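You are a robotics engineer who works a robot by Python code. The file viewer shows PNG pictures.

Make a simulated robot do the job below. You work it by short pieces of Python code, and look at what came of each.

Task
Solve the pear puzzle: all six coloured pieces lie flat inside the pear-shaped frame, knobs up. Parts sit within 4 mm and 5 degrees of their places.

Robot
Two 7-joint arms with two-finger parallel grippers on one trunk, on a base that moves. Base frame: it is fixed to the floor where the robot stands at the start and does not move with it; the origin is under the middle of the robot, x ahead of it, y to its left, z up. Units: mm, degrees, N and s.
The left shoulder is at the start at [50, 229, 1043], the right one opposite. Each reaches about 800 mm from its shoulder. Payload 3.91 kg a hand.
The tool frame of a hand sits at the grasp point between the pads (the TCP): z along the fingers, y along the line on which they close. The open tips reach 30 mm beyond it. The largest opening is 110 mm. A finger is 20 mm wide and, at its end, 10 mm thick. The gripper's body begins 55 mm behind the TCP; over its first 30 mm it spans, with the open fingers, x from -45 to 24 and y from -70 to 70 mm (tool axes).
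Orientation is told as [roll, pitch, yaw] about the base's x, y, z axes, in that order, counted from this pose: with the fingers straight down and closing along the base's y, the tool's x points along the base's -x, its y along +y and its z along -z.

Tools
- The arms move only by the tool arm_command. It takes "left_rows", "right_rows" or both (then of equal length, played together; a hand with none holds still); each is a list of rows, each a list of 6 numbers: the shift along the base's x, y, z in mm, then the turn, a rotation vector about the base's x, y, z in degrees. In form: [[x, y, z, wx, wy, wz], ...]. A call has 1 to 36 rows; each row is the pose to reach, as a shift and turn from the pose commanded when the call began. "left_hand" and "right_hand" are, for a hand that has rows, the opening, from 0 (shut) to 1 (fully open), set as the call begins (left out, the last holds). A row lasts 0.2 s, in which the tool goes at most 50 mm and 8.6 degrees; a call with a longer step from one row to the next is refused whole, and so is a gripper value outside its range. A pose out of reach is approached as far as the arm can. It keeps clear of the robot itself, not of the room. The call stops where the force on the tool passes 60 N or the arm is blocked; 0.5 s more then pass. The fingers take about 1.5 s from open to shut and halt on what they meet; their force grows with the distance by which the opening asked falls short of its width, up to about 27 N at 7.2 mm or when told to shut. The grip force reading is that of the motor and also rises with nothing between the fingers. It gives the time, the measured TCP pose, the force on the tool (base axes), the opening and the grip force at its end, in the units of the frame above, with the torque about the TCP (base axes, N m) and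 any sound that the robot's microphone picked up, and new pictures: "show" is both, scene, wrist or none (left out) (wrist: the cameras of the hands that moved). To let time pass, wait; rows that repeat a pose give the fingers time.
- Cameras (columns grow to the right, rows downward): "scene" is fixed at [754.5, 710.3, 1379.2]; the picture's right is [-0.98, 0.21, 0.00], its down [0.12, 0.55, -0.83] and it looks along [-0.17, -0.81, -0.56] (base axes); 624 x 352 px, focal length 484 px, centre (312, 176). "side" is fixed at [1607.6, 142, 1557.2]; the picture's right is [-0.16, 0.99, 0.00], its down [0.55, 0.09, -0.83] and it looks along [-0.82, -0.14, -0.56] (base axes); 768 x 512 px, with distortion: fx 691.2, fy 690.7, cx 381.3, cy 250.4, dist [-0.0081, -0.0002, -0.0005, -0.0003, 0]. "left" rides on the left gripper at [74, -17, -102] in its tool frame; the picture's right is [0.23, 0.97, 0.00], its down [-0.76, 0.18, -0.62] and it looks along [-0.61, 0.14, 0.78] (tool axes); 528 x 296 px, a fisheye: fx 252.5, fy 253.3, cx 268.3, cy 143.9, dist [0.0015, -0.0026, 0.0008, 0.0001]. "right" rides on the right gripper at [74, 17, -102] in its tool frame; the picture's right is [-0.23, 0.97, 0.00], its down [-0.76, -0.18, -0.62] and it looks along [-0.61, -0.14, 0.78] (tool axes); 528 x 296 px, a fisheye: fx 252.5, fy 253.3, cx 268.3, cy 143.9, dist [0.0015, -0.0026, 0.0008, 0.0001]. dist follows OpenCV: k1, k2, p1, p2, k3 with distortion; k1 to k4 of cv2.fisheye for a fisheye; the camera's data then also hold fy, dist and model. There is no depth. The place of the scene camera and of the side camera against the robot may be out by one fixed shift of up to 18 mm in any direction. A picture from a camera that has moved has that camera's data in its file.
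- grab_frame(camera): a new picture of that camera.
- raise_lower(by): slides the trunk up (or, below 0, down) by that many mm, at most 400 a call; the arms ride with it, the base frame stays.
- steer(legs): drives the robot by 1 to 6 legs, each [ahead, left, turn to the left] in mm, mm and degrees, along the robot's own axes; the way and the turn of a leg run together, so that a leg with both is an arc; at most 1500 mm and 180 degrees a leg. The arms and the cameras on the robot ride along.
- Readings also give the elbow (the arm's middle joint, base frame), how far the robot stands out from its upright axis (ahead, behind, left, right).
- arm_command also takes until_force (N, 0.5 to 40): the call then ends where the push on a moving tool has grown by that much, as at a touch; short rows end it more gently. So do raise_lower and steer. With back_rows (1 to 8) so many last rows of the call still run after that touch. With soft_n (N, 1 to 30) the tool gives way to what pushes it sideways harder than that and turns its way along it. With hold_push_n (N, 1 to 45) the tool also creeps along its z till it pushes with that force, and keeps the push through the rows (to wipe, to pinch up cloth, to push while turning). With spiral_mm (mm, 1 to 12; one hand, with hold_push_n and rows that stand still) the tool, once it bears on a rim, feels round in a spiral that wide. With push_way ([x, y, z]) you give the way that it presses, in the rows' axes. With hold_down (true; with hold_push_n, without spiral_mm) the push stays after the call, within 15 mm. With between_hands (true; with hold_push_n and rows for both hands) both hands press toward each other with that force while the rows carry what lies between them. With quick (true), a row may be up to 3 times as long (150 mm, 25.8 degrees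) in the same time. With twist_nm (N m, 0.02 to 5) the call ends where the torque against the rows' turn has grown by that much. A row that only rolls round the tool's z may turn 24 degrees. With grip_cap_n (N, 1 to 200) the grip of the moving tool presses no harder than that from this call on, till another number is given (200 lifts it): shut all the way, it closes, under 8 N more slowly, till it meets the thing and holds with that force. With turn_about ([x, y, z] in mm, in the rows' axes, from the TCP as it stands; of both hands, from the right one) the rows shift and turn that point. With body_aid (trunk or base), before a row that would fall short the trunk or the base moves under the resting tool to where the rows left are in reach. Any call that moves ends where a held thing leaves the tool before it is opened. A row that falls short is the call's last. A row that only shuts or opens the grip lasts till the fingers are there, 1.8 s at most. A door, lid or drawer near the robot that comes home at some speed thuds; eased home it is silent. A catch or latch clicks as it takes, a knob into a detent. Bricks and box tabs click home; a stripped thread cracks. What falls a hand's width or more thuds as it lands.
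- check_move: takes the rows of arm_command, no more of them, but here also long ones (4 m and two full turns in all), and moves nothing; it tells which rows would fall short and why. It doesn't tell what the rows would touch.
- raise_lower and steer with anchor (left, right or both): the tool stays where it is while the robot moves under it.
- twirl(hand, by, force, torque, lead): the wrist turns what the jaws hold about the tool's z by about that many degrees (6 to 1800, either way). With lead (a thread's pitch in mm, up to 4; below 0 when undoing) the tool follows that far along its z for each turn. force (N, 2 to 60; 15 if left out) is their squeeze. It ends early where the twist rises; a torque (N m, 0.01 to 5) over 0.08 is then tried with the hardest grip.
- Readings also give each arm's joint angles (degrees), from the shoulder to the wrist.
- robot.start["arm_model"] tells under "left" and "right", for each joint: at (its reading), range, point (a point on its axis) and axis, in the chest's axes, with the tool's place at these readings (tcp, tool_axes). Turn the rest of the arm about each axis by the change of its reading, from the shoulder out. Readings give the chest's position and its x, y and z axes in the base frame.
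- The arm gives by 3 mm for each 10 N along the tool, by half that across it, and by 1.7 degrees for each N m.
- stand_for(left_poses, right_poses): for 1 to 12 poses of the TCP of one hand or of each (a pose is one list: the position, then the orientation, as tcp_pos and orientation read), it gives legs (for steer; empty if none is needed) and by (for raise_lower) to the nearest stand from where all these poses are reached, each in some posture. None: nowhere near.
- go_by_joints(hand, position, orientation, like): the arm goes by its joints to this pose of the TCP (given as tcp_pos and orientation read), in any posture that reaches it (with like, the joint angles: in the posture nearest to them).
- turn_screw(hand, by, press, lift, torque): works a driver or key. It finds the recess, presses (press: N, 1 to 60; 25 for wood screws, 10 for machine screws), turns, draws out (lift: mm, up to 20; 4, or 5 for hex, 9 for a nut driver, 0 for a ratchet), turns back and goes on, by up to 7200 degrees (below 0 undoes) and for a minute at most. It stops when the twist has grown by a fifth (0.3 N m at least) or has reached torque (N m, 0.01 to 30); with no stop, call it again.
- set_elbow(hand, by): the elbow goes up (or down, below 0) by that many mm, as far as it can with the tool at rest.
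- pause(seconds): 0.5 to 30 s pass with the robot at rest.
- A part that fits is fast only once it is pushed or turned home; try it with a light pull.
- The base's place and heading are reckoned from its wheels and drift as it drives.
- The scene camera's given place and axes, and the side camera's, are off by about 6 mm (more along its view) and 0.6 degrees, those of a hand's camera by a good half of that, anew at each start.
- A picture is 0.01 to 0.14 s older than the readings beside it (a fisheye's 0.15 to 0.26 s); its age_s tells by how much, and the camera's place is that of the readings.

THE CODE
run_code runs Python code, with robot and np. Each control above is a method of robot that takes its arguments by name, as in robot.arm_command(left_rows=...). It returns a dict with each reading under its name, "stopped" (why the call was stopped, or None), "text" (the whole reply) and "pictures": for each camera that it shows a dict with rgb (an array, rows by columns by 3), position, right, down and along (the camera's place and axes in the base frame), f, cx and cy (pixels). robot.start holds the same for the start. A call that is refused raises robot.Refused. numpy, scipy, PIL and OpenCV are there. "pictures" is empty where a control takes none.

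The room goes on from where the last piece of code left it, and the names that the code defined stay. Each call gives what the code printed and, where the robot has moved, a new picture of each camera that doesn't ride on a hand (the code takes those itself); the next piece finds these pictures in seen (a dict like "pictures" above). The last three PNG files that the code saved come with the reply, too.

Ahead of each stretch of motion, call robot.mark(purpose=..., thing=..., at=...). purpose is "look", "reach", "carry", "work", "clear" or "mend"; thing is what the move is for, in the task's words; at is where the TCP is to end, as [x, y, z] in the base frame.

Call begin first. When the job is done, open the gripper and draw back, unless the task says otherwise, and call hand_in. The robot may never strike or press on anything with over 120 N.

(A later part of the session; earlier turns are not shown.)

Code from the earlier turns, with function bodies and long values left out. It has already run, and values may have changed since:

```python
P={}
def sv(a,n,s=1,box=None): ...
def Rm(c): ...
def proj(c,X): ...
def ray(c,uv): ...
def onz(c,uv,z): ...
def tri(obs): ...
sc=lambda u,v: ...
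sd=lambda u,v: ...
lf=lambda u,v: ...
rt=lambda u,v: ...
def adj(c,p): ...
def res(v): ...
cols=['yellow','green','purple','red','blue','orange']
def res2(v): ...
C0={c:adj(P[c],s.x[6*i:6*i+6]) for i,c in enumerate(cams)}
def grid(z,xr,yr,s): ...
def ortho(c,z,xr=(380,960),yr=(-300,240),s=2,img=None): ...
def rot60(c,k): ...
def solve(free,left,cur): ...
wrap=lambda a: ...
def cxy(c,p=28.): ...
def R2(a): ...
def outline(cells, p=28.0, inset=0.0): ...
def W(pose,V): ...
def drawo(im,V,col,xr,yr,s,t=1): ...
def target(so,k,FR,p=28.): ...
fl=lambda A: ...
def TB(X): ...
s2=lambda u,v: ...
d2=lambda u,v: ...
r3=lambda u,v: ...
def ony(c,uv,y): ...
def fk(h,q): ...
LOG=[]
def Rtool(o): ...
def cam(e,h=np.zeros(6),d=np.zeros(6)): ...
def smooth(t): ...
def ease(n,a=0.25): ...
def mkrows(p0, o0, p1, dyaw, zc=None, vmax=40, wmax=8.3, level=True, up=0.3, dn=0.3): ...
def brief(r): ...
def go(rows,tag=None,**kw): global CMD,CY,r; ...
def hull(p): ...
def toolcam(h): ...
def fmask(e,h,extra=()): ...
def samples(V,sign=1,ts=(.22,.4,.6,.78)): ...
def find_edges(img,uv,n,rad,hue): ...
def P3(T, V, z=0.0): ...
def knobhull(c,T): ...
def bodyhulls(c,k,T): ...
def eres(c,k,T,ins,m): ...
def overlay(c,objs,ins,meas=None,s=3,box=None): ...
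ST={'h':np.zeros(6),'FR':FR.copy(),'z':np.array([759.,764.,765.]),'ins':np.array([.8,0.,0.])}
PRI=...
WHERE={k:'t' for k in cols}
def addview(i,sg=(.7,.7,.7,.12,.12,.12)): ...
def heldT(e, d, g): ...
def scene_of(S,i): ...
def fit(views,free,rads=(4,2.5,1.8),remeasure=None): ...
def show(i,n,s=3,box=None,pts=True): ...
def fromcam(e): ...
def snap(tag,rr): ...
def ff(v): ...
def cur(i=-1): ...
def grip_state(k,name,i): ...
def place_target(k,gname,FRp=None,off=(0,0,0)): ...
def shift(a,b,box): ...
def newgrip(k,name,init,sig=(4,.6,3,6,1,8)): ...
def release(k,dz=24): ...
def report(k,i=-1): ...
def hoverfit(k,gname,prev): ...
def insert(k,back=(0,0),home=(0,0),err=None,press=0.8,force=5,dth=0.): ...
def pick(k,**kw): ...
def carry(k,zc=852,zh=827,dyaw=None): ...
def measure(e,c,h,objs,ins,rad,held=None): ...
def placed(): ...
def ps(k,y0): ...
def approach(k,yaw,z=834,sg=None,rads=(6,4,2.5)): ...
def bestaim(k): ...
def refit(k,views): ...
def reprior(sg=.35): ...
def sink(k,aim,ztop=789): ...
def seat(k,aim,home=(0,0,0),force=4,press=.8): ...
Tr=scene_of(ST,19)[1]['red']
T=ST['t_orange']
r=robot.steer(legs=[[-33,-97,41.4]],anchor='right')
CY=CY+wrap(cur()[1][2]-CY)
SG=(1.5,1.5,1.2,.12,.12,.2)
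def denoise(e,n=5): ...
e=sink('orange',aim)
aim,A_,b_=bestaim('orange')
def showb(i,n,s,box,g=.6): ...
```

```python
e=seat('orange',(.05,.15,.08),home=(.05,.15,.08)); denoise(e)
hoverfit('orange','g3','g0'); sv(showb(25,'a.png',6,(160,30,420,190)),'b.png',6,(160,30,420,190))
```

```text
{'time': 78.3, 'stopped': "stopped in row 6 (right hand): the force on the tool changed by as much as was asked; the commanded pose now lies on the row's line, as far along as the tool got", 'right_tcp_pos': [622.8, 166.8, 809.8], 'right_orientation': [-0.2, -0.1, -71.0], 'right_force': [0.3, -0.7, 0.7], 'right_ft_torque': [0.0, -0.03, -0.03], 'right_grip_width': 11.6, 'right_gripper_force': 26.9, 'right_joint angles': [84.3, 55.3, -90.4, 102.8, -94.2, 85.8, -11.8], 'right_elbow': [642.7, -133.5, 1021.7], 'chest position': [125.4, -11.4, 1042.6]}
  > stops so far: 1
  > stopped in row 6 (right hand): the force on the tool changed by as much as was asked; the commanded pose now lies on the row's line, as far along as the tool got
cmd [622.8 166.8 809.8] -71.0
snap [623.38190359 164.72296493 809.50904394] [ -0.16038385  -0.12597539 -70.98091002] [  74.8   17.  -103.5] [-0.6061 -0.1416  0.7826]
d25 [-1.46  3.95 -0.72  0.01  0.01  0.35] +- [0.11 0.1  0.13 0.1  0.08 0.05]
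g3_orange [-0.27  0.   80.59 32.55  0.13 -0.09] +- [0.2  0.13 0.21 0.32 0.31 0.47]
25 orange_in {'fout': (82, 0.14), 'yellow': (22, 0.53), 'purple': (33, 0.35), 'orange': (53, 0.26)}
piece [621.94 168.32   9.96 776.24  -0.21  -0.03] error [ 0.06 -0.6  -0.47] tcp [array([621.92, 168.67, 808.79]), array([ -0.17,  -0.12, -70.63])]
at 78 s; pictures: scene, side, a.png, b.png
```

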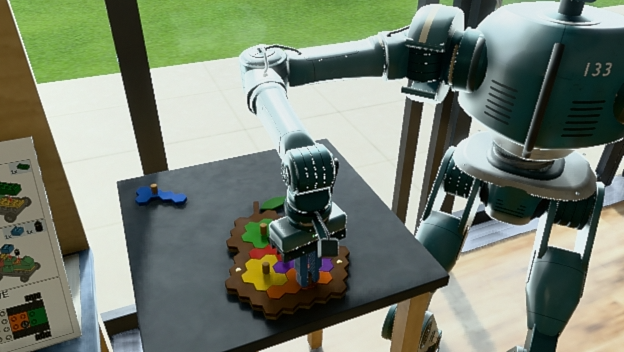

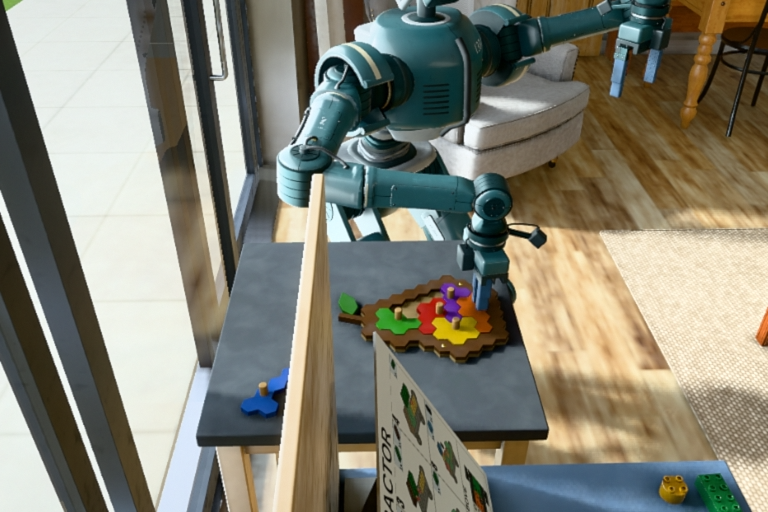

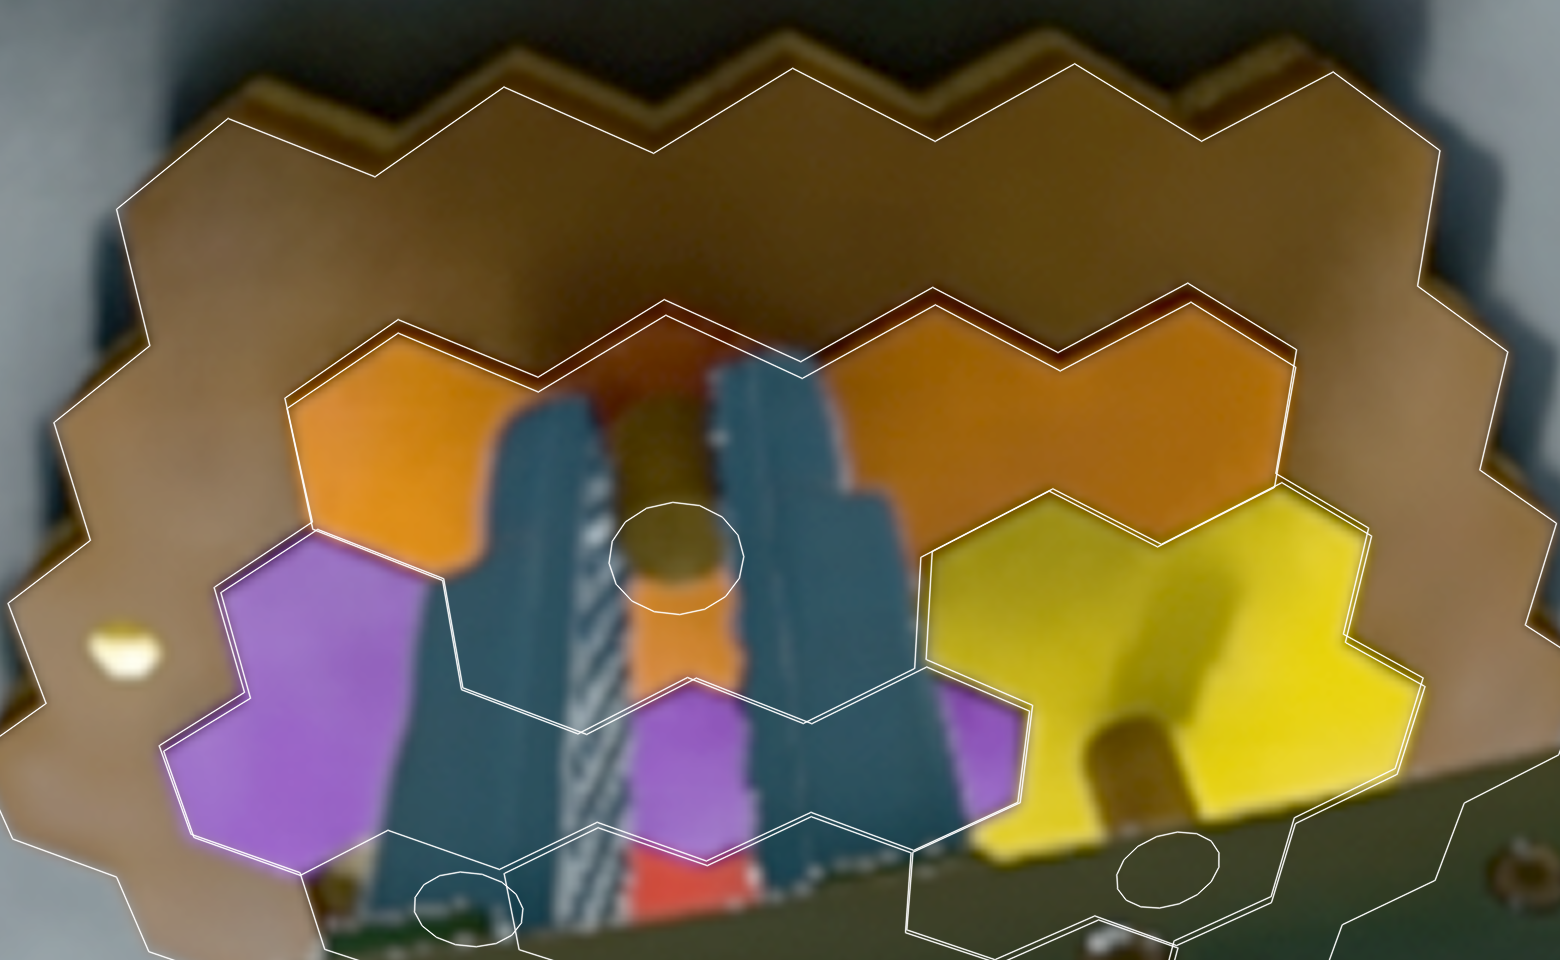

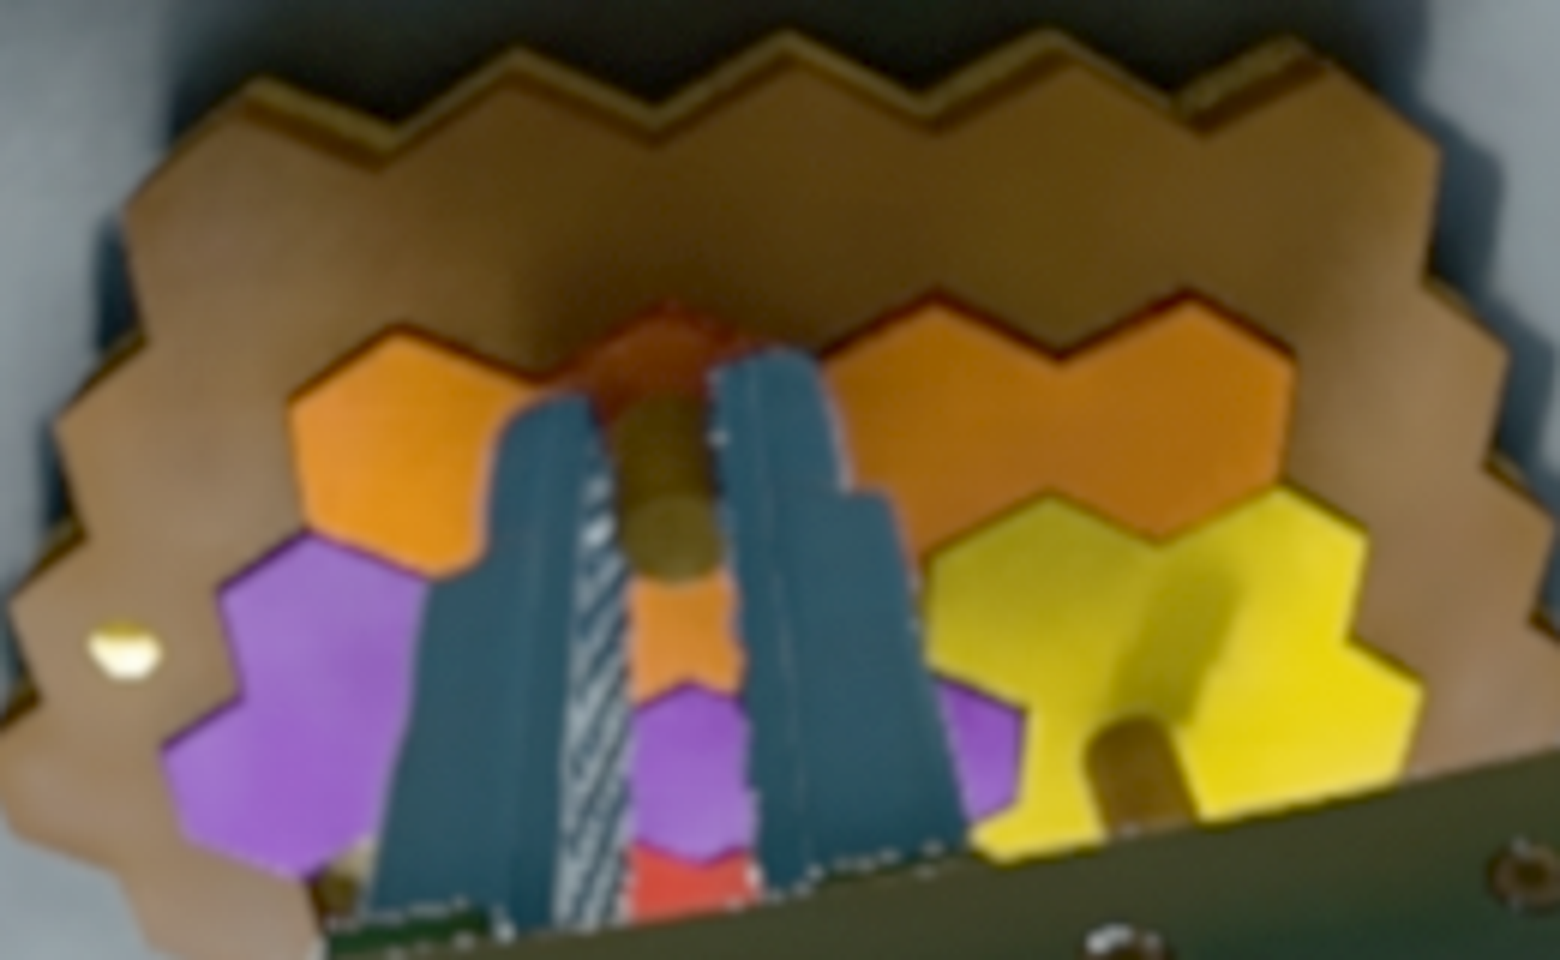

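```python
To=scene_of(ST,25)[1]['orange']; p25,o25=cur()
release('orange',32); ST['p_orange']=To[:3].copy(); PRI['p_orange']=(To[:3].copy(),np.array([.5,.5,.5]))
CMD=p25+[0,0,32]; CY=o25[2]
def snap(tag,rr):
    c=robot.grab_frame(camera='right')['pictures']['right']
    e=dict(tag=tag,c=c,pos=np.array(rr['right_tcp_pos'],float),ori=np.array(rr['right_orientation'],float),w=rr['right_grip_width']); fromcam(e)
    e['pos'][:2]=R2(.4)@(e['pos'][:2]-[124,-12])+[124,-12]; e['ori'][2]+=.4; LOG.append(e); return e
def vline(a,b):
    (c1,u1),(c2,u2)=a,b; d1=ray(c1,np.array(u1,float))[:2]; d2=ray(c2,np.array(u2,float))[:2]
    t=np.linalg.solve(np.c_[d1,-d2],c2['position'][:2]-c1['position'][:2]); return c1['position'][:2]+t[0]*d1
for su in ((325,176),(338,440)):
    for cu in ((40,128),(76,245)): print(vline((C0['side'],su),(C0['scene'],cu)).round())
c11=scene_of(ST,11)[0]; print(vline((C0['side'],(338,440)),(c11,(1400/3,630/3))).round())
sv(P['scene']['rgb'],'a.png',4,(0,0,260,352))
```

```text
{'time': 79.8, 'stopped': None, 'right_tcp_pos': [623.7, 166.4, 842.5], 'right_orientation': [-0.2, 0.0, -71.0], 'right_force': [0.5, -0.1, 0.6], 'right_ft_torque': [0.01, 0.0, -0.02], 'right_grip_width': 30.4, 'right_gripper_force': 0.0, 'right_joint angles': [87.2, 55.7, -88.4, 103.4, -91.6, 89.7, -11.7], 'right_elbow': [638.7, -132.9, 1030.0], 'chest position': [125.4, -11.4, 1042.7]}
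  > stops so far: 1
cmd [622.8 166.8 841.8] -71.0
[1009.   -5.]
[1016.   -4.]
[1008.   -5.]
[1015.   -3.]
[ 466. -141.]
at 80 s; pictures: scene, side, a.png
```

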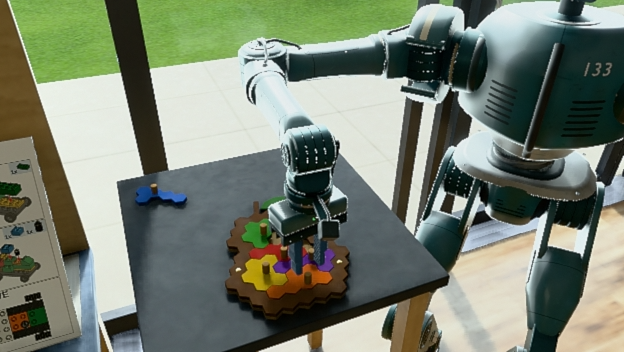

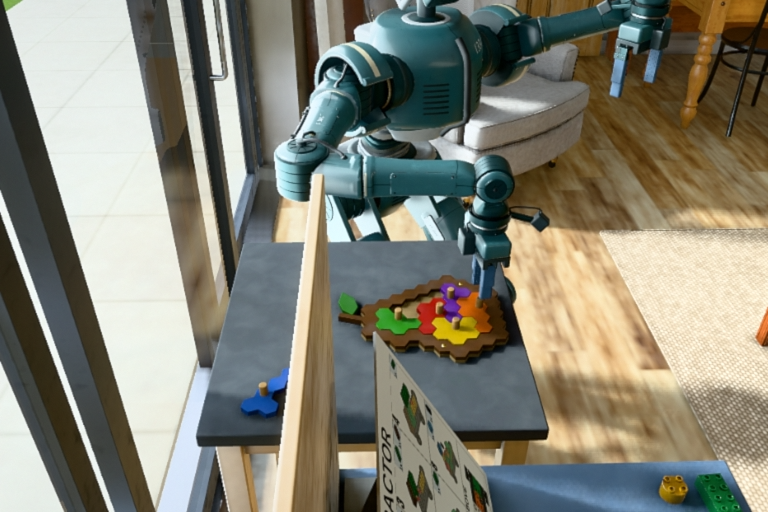

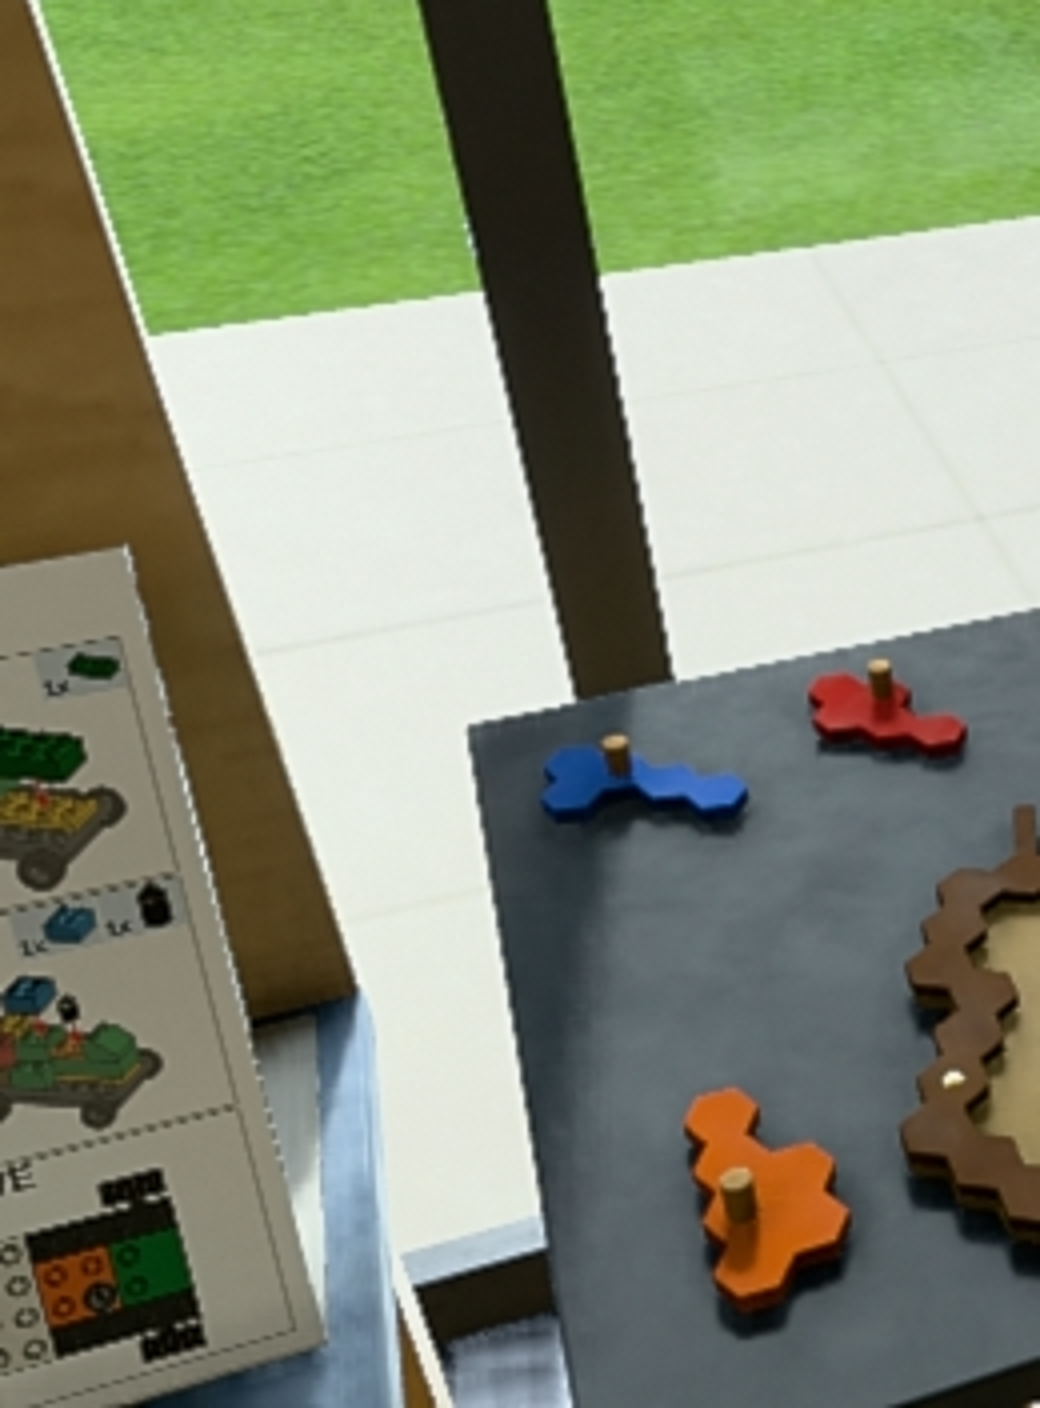

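```python
if approach('blue',-98,z=836) and pick('blue'): carry('blue',zc=855)
```

```text
14 every row is in reach
{'time': 83.0, 'stopped': None, 'right_tcp_pos': [881.0, -154.0, 837.7], 'right_orientation': [-0.1, 0.0, -98.2], 'right_force': [-0.1, 0.0, -0.1], 'right_ft_torque': [-0.03, 0.01, -0.02], 'right_grip_width': 30.4, 'right_gripper_force': 0.1, 'right_joint angles': [80.7, 81.9, -81.8, 59.0, -90.6, 88.6, -55.1], 'right_elbow': [601.4, -267.9, 1034.7], 'chest position': [125.4, -11.4, 1042.7]}
  > stops so far: 1
cmd [ 880.2 -149.6  836. ] -98.0
snap [ 880.20612058 -149.50203812  837.08385957] [ -0.09333787  -0.0457208  -97.77903585] [  69.3   17.3 -103.5] [-0.6051 -0.1459  0.7826]
d26 [ 0.93  1.85  0.5   0.09  0.14 -0.04] +- [0.16 0.21 0.31 0.11 0.1  0.07]
26 blue_pre {'fout': (27, 0.37), 'blue': (58, 0.15)}
t_blue [ 879.93 -149.43  -89.44] +- [0.23 0.18 0.12]
d11 [-0.13 -0.26 -0.37 -0.03  0.08  0.04] +- [0.13 0.17 0.29 0.11 0.07 0.05]
d12 [-0.06 -0.47  0.03 -0.04  0.05 -0.08] +- [0.56 0.28 0.57 0.11 0.08 0.08]
d13 [ 1.46 -0.06 -0.18  0.   -0.1  -0.01] +- [0.11 0.14 0.13 0.07 0.06 0.04]
d14 [-1.13  0.24 -0.49 -0.03 -0.12  0.03] +- [0.09 0.11 0.12 0.07 0.05 0.04]
d15 [-1.28  0.13  0.02 -0.02  0.13  0.02] +- [0.18 0.19 0.33 0.12 0.1  0.08]
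d16 [ 0.46 -0.38 -0.07  0.    0.02  0.  ] +- [0.53 0.35 0.64 0.12 0.11 0.11]
d21 [-1.36  5.03  0.33  0.09  0.01  0.42] +- [0.21 0.14 0.33 0.07 0.11 0.08]
d26 [ 0.64  2.01  0.37  0.07  0.12 -0.02] +- [0.3  0.27 0.31 0.11 0.1  0.08]
16 red_grip {'red': (51, 0.42), 'blue': (26, 0.09)}
21 orange_pre {'fout': (15, 0.11), 'blue': (19, 0.14), 'orange': (56, 0.17)}
26 blue_pre {'fout': (26, 0.34), 'blue': (58, 0.14)}
(array([ 880.8487582 , -147.48739433,  837.45423273]), array([ -0.22093115,   0.00595731, -97.79902559]))
{'time': 84.5, 'stopped': None, 'right_tcp_pos': [882.6, -154.3, 799.8], 'right_orientation': [0.0, 0.0, -98.2], 'right_force': [-0.1, -0.5, -0.3], 'right_ft_torque': [-0.01, -0.03, 0.03], 'right_grip_width': 30.4, 'right_gripper_force': 0.0, 'right_joint angles': [75.8, 81.2, -83.4, 58.0, -87.9, 82.6, -55.6], 'right_elbow': [606.5, -266.4, 1030.2], 'chest position': [125.5, -11.4, 1042.7]}
  > stops so far: 1
cmd [ 879.3 -151.6  800.8] -98.0
{'time': 85.3, 'stopped': None, 'right_tcp_pos': [882.5, -154.4, 799.9], 'right_orientation': [0.0, 0.0, -98.2], 'right_force': [-0.2, -0.4, -0.1], 'right_ft_torque': [0.03, 0.04, 0.01], 'right_grip_width': 11.5, 'right_gripper_force': 26.9, 'right_joint angles': [75.8, 81.3, -83.4, 58.0, -87.9, 82.6, -55.6], 'right_elbow': [606.5, -266.4, 1030.2], 'chest position': [125.5, -11.3, 1042.7]}
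  > left_mean force: [-0.26, -0.14, -0.17]
  > right_mean force: [-0.36, 0.09, -0.03]
  > stops so far: 1
cmd [ 879.3 -151.6  800.8] -98.0
snap [ 882.66256578 -149.66432895  800.70844464] [ -0.06408426  -0.07122939 -97.93127231] [  69.3   17.3 -103.5] [-0.6051 -0.1459  0.7827]
d27 [ 0.  0.  0.  0. -0. -0.] +- [1.5  1.5  1.2  0.12 0.12 0.2 ]
g0_blue [ 0.97 -0.13  8.95 30.26 -0.01  0.1 ] +- [0.16 0.13 0.17 0.25 0.25 0.26]
27 blue_grip {'blue': (51, 0.18)}
14 every row is in reach
{'time': 88.4, 'stopped': None, 'right_tcp_pos': [627.9, 41.0, 827.2], 'right_orientation': [0.0, 0.1, -119.0], 'right_force': [-0.1, -1.3, 0.1], 'right_ft_torque': [-0.01, -0.01, 0.02], 'right_grip_width': 11.5, 'right_gripper_force': 27.2, 'right_joint angles': [79.1, 79.5, -83.2, 120.3, -93.7, 87.7, 29.4], 'right_elbow': [609.0, -257.5, 1029.0], 'chest position': [125.5, -11.4, 1042.8]}
  > stops so far: 1
cmd [626.3  44.3 827.1] -118.6
snap [625.86914161  44.71132516 826.30978652] [   0.05569201   -0.09947155 -118.69251832] [  71.8   19.6 -103.5] [-0.6051 -0.1459  0.7827]
d28 [ 1.31 -1.14  3.47 -0.09 -0.02 -0.06] +- [0.11 0.11 0.1  0.08 0.08 0.04]
g1_blue [ 1.44  0.03  8.88 29.84  0.01  0.84] +- [0.17 0.14 0.19 0.27 0.33 0.41]
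28 blue_hover {'fout': (92, 0.21), 'green': (49, 0.26), 'purple': (46, 0.52), 'red': (36, 0.24), 'blue': (49, 0.18), 'orange': (19, 0.15)}
piece [ 627.91   44.71 -109.87  799.93    0.53   -0.43] error [-2.17 -2.43 -0.31] tcp [array([627.18,  43.58, 829.78]), array([   0.12,   -0.17, -118.76])]
at 88 s; pictures: scene, side, c.png, a.png, b.png
```

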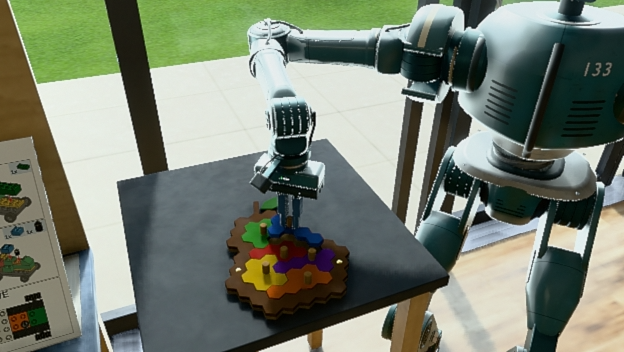

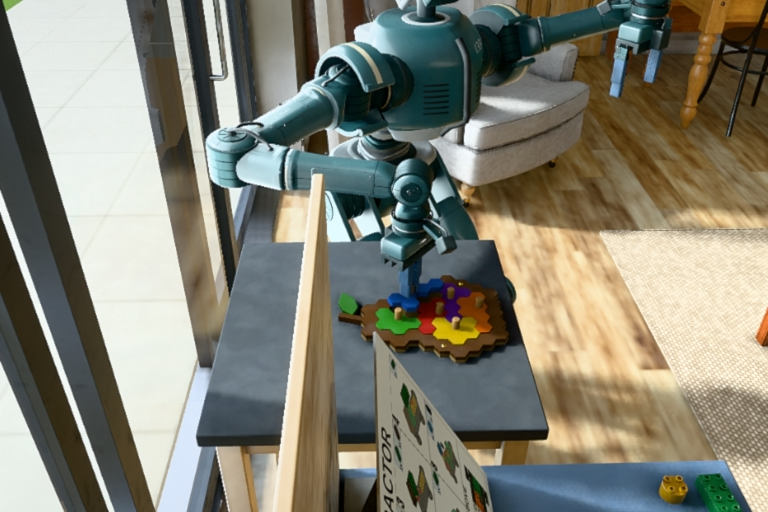

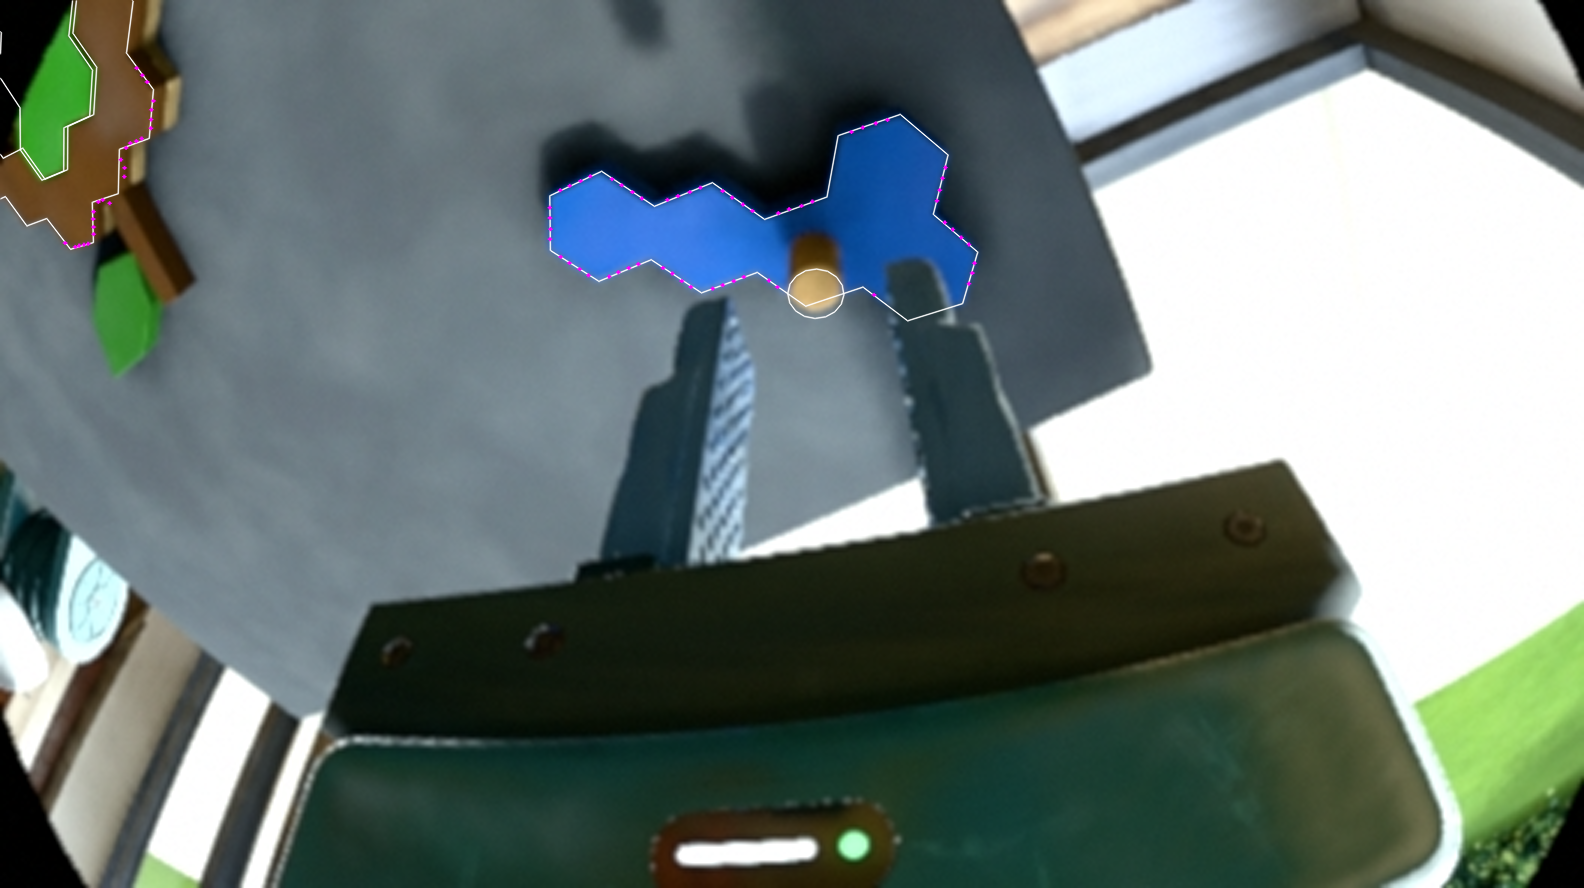

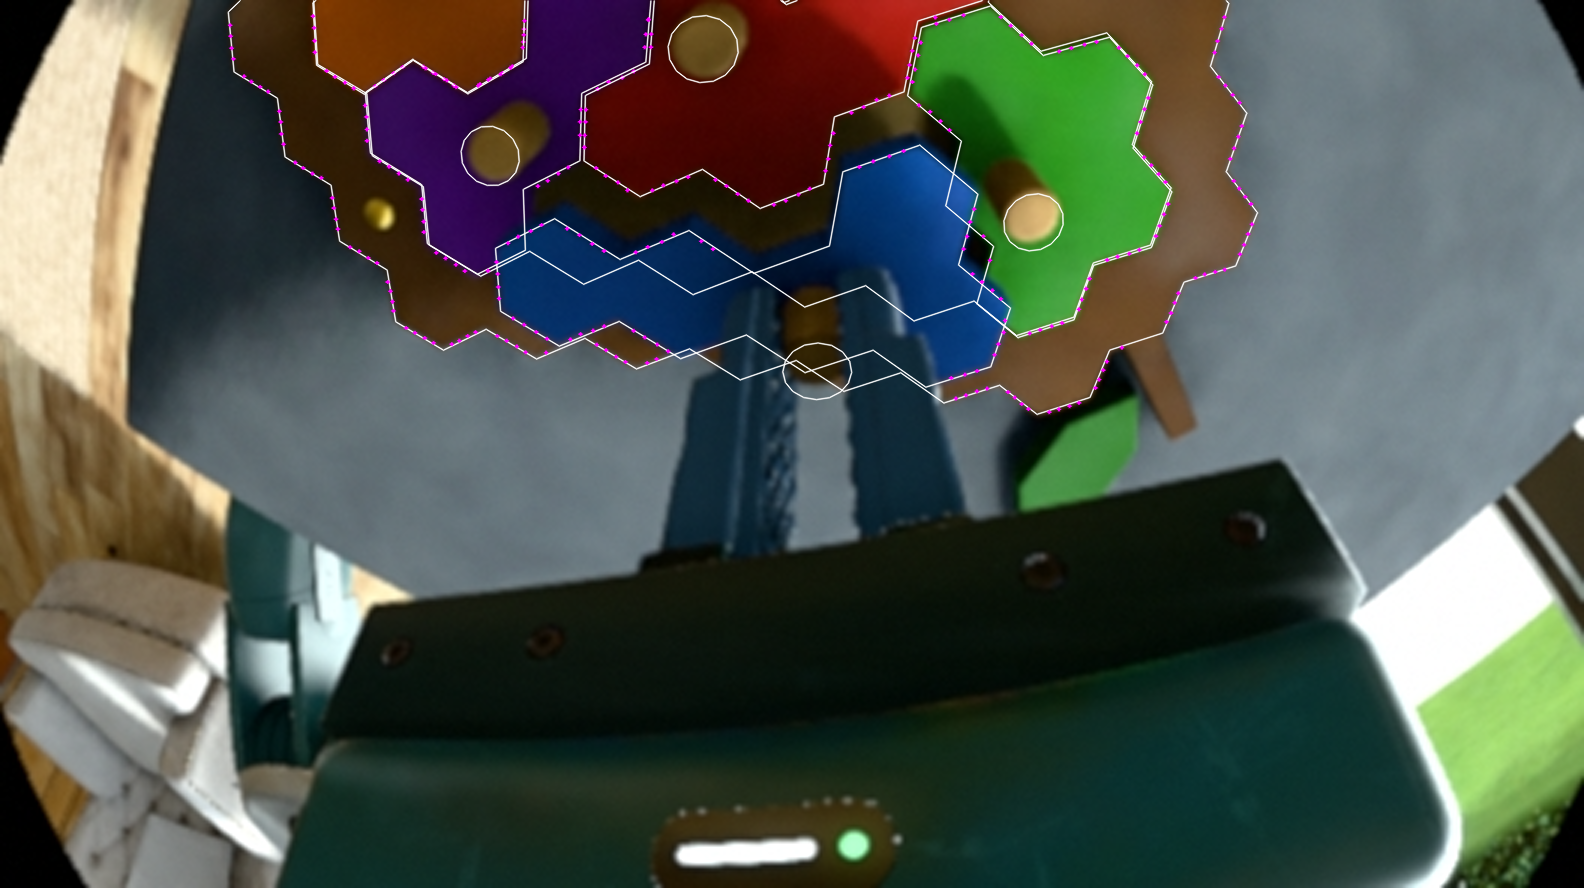

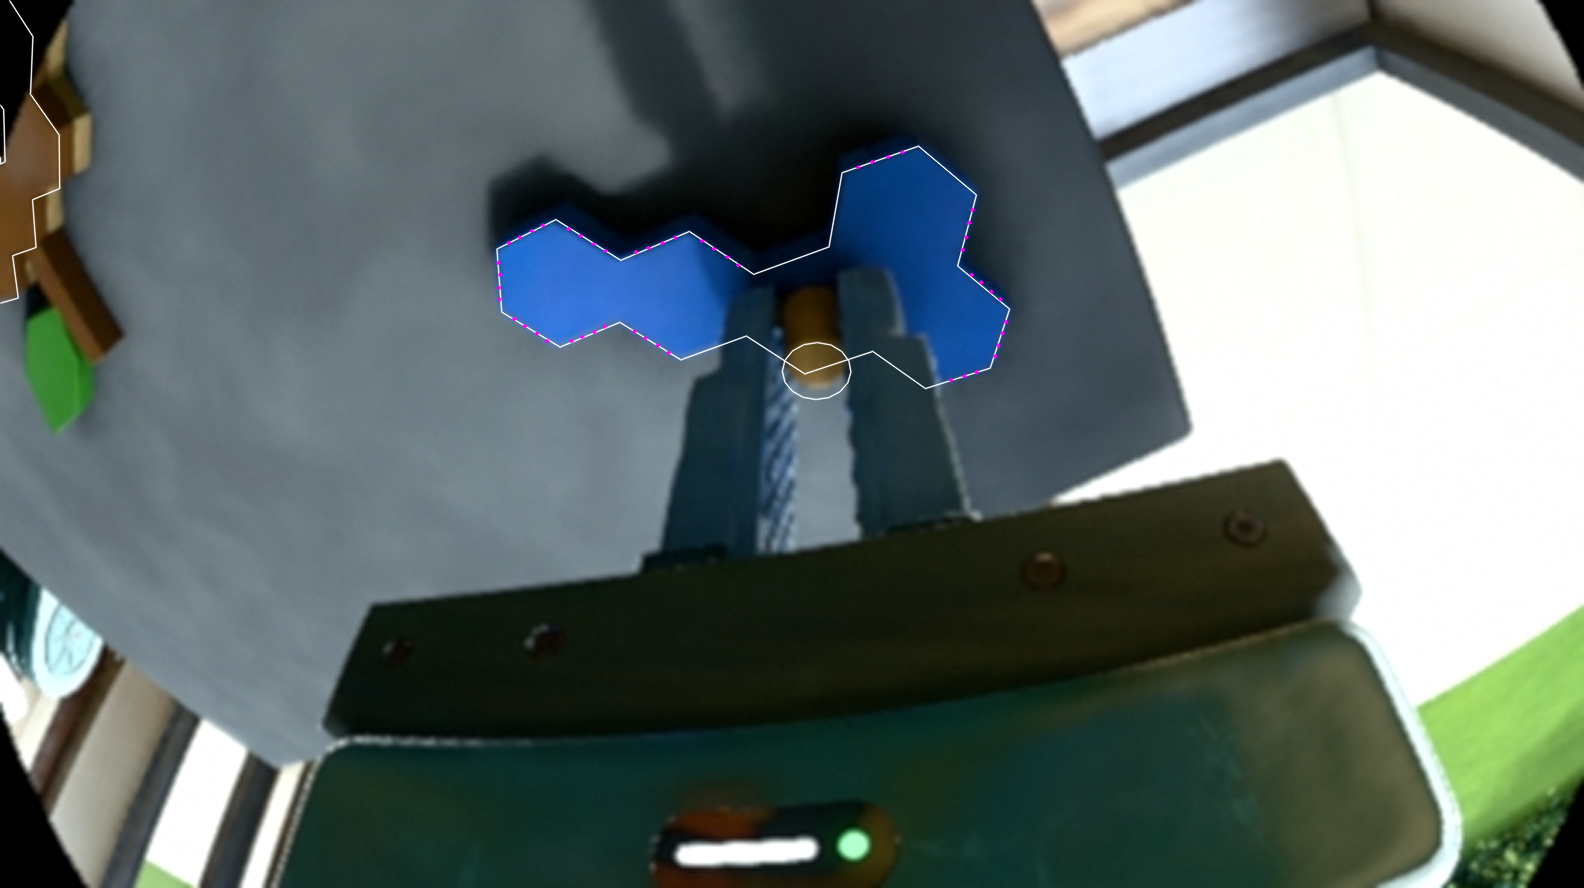

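```python
denoise(LOG[28])
PRI['g0_blue']=(np.array([1.0,0,8.95,30.4,0,0]),np.array([.25,.3,.3,.2,.2,.2]))
reprior(.4); refit('blue',[27,28]); aim,A_,b_=bestaim('blue')
e=sink('blue',aim); denoise(e); hoverfit('blue','g2','g0'); refit('blue',[27,28,29]); aim,A_,b_=bestaim('blue')
sv(showb(29,'a.png',6,(130,0,390,160)),'b.png',6,(130,0,390,160))
```

```text
d27 [ 0.  0.  0. -0. -0. -0.] +- [1.5  1.5  1.2  0.12 0.12 0.2 ]
d28 [ 1.25 -1.32  3.53 -0.07 -0.06  0.01] +- [0.17 0.17 0.11 0.08 0.09 0.05]
g0_blue [ 1.06 -0.1   8.94 30.2  -0.03  0.15] +- [0.09 0.09 0.11 0.14 0.17 0.18]
p_yellow [685.79 131.65  10.16] +- [0.4 0.4 0.4]
p_green [675.92  30.57 250.44] +- [0.13 0.14 0.2 ]
p_purple [603.   116.39   9.98] +- [0.16 0.15 0.24]
p_red [649.27  99.95 130.45] +- [0.15 0.15 0.2 ]
p_orange [621.74 168.32   9.95] +- [0.18 0.18 0.32]
27 blue_grip {'blue': (51, 0.2)}
28 blue_hover {'fout': (92, 0.11), 'green': (50, 0.27), 'purple': (46, 0.3), 'red': (37, 0.17), 'blue': (49, 0.36), 'orange': (19, 0.13)}
piece [ 627.57   44.27 -109.74  799.63   -0.04   -0.11] error [-2.51 -2.87 -0.18] tcp [array([627.12,  43.39, 829.84]), array([   0.14,   -0.13, -118.68])]
yellow off (frame axes) [0.1  0.27] -0.28
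green off (frame axes) [ 0.08 -0.36] 0.0
purple off (frame axes) [-0.08  0.26] -0.45
red off (frame axes) [ 0.44 -0.05] 0.01
orange off (frame axes) [-0.24 -0.56] -0.49
aim [ 0.35  0.22 -0.1 ] least gap 0.78 at nominal 0.55
{'time': 89.3, 'stopped': None, 'right_tcp_pos': [630.8, 44.2, 816.3], 'right_orientation': [0.0, 0.1, -119.0], 'right_force': [-0.4, -0.8, -0.7], 'right_ft_torque': [-0.01, 0.03, 0.01], 'right_grip_width': 11.5, 'right_gripper_force': 27.1, 'right_joint angles': [77.9, 78.5, -83.8, 119.1, -94.9, 86.3, 29.2], 'right_elbow': [611.8, -255.8, 1027.9], 'chest position': [125.5, -11.3, 1042.8]}
  > stops so far: 1
cmd [629.2  47.4 816.4] -118.5
snap [630.22366141  48.42079338 814.88166586] [   0.00129279   -0.0656563  -118.55591207] [  71.8   19.6 -103.5] [-0.6051 -0.1459  0.7827]
d29 [-0.75 -2.06  3.2  -0.09 -0.02 -0.07] +- [0.1  0.09 0.08 0.07 0.07 0.04]
g2_blue [ 1.53  0.1   9.01 29.4   0.22  0.55] +- [0.16 0.12 0.17 0.25 0.31 0.4 ]
29 blue_low {'fout': (101, 0.15), 'green': (46, 0.22), 'purple': (40, 0.34), 'red': (17, 0.12), 'blue': (50, 0.19), 'orange': (21, 0.09)}
piece [ 630.29   47.57 -109.61  788.67    0.23   -0.44] error [ 0.21  0.43 -0.05] tcp [array([629.48,  46.36, 818.08]), array([   0.06,   -0.14, -118.63])]
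d27 [ 0.  0.  0. -0. -0. -0.] +- [1.5  1.5  1.2  0.12 0.12 0.2 ]
d28 [ 1.23 -1.36  3.55 -0.07 -0.07  0.02] +- [0.14 0.14 0.1  0.08 0.09 0.05]
d29 [-0.78 -2.12  3.21 -0.08 -0.03 -0.07] +- [0.13 0.12 0.09 0.07 0.08 0.05]
g0_blue [ 1.14 -0.09  8.93 30.08 -0.01  0.2 ] +- [0.08 0.08 0.1  0.13 0.16 0.17]
p_yellow [685.79 131.65  10.16] +- [0.4 0.4 0.4]
p_green [675.93  30.45 250.55] +- [0.1  0.1  0.15]
p_purple [602.82 116.25   9.7 ] +- [0.11 0.11 0.15]
p_red [649.25  99.92 130.41] +- [0.13 0.12 0.16]
p_orange [621.67 168.25   9.93] +- [0.14 0.14 0.27]
27 blue_grip {'blue': (51, 0.19)}
28 blue_hover {'fout': (92, 0.1), 'green': (50, 0.24), 'purple': (46, 0.33), 'red': (37, 0.18), 'blue': (49, 0.34), 'orange': (19, 0.11)}
29 blue_low {'fout': (101, 0.13), 'green': (46, 0.2), 'purple': (41, 0.23), 'red': (16, 0.13), 'blue': (50, 0.3), 'orange': (21, 0.11)}
piece [ 629.91   47.27 -109.69  788.01    0.03   -0.09] error [-0.17  0.13 -0.13] tcp [array([629.44,  46.3 , 818.09]), array([   0.07,   -0.12, -118.62])]
yellow off (frame axes) [0.1  0.27] -0.28
green off (frame axes) [ 0.07 -0.47] 0.11
purple off (frame axes) [-0.29  0.16] -0.73
red off (frame axes) [ 0.42 -0.07] -0.03
orange off (frame axes) [-0.33 -0.62] -0.51
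aim [ 0.35  0.18 -0.06] least gap 0.66 at nominal 0.55
at 89 s; pictures: scene, side, a.png, b.png
```

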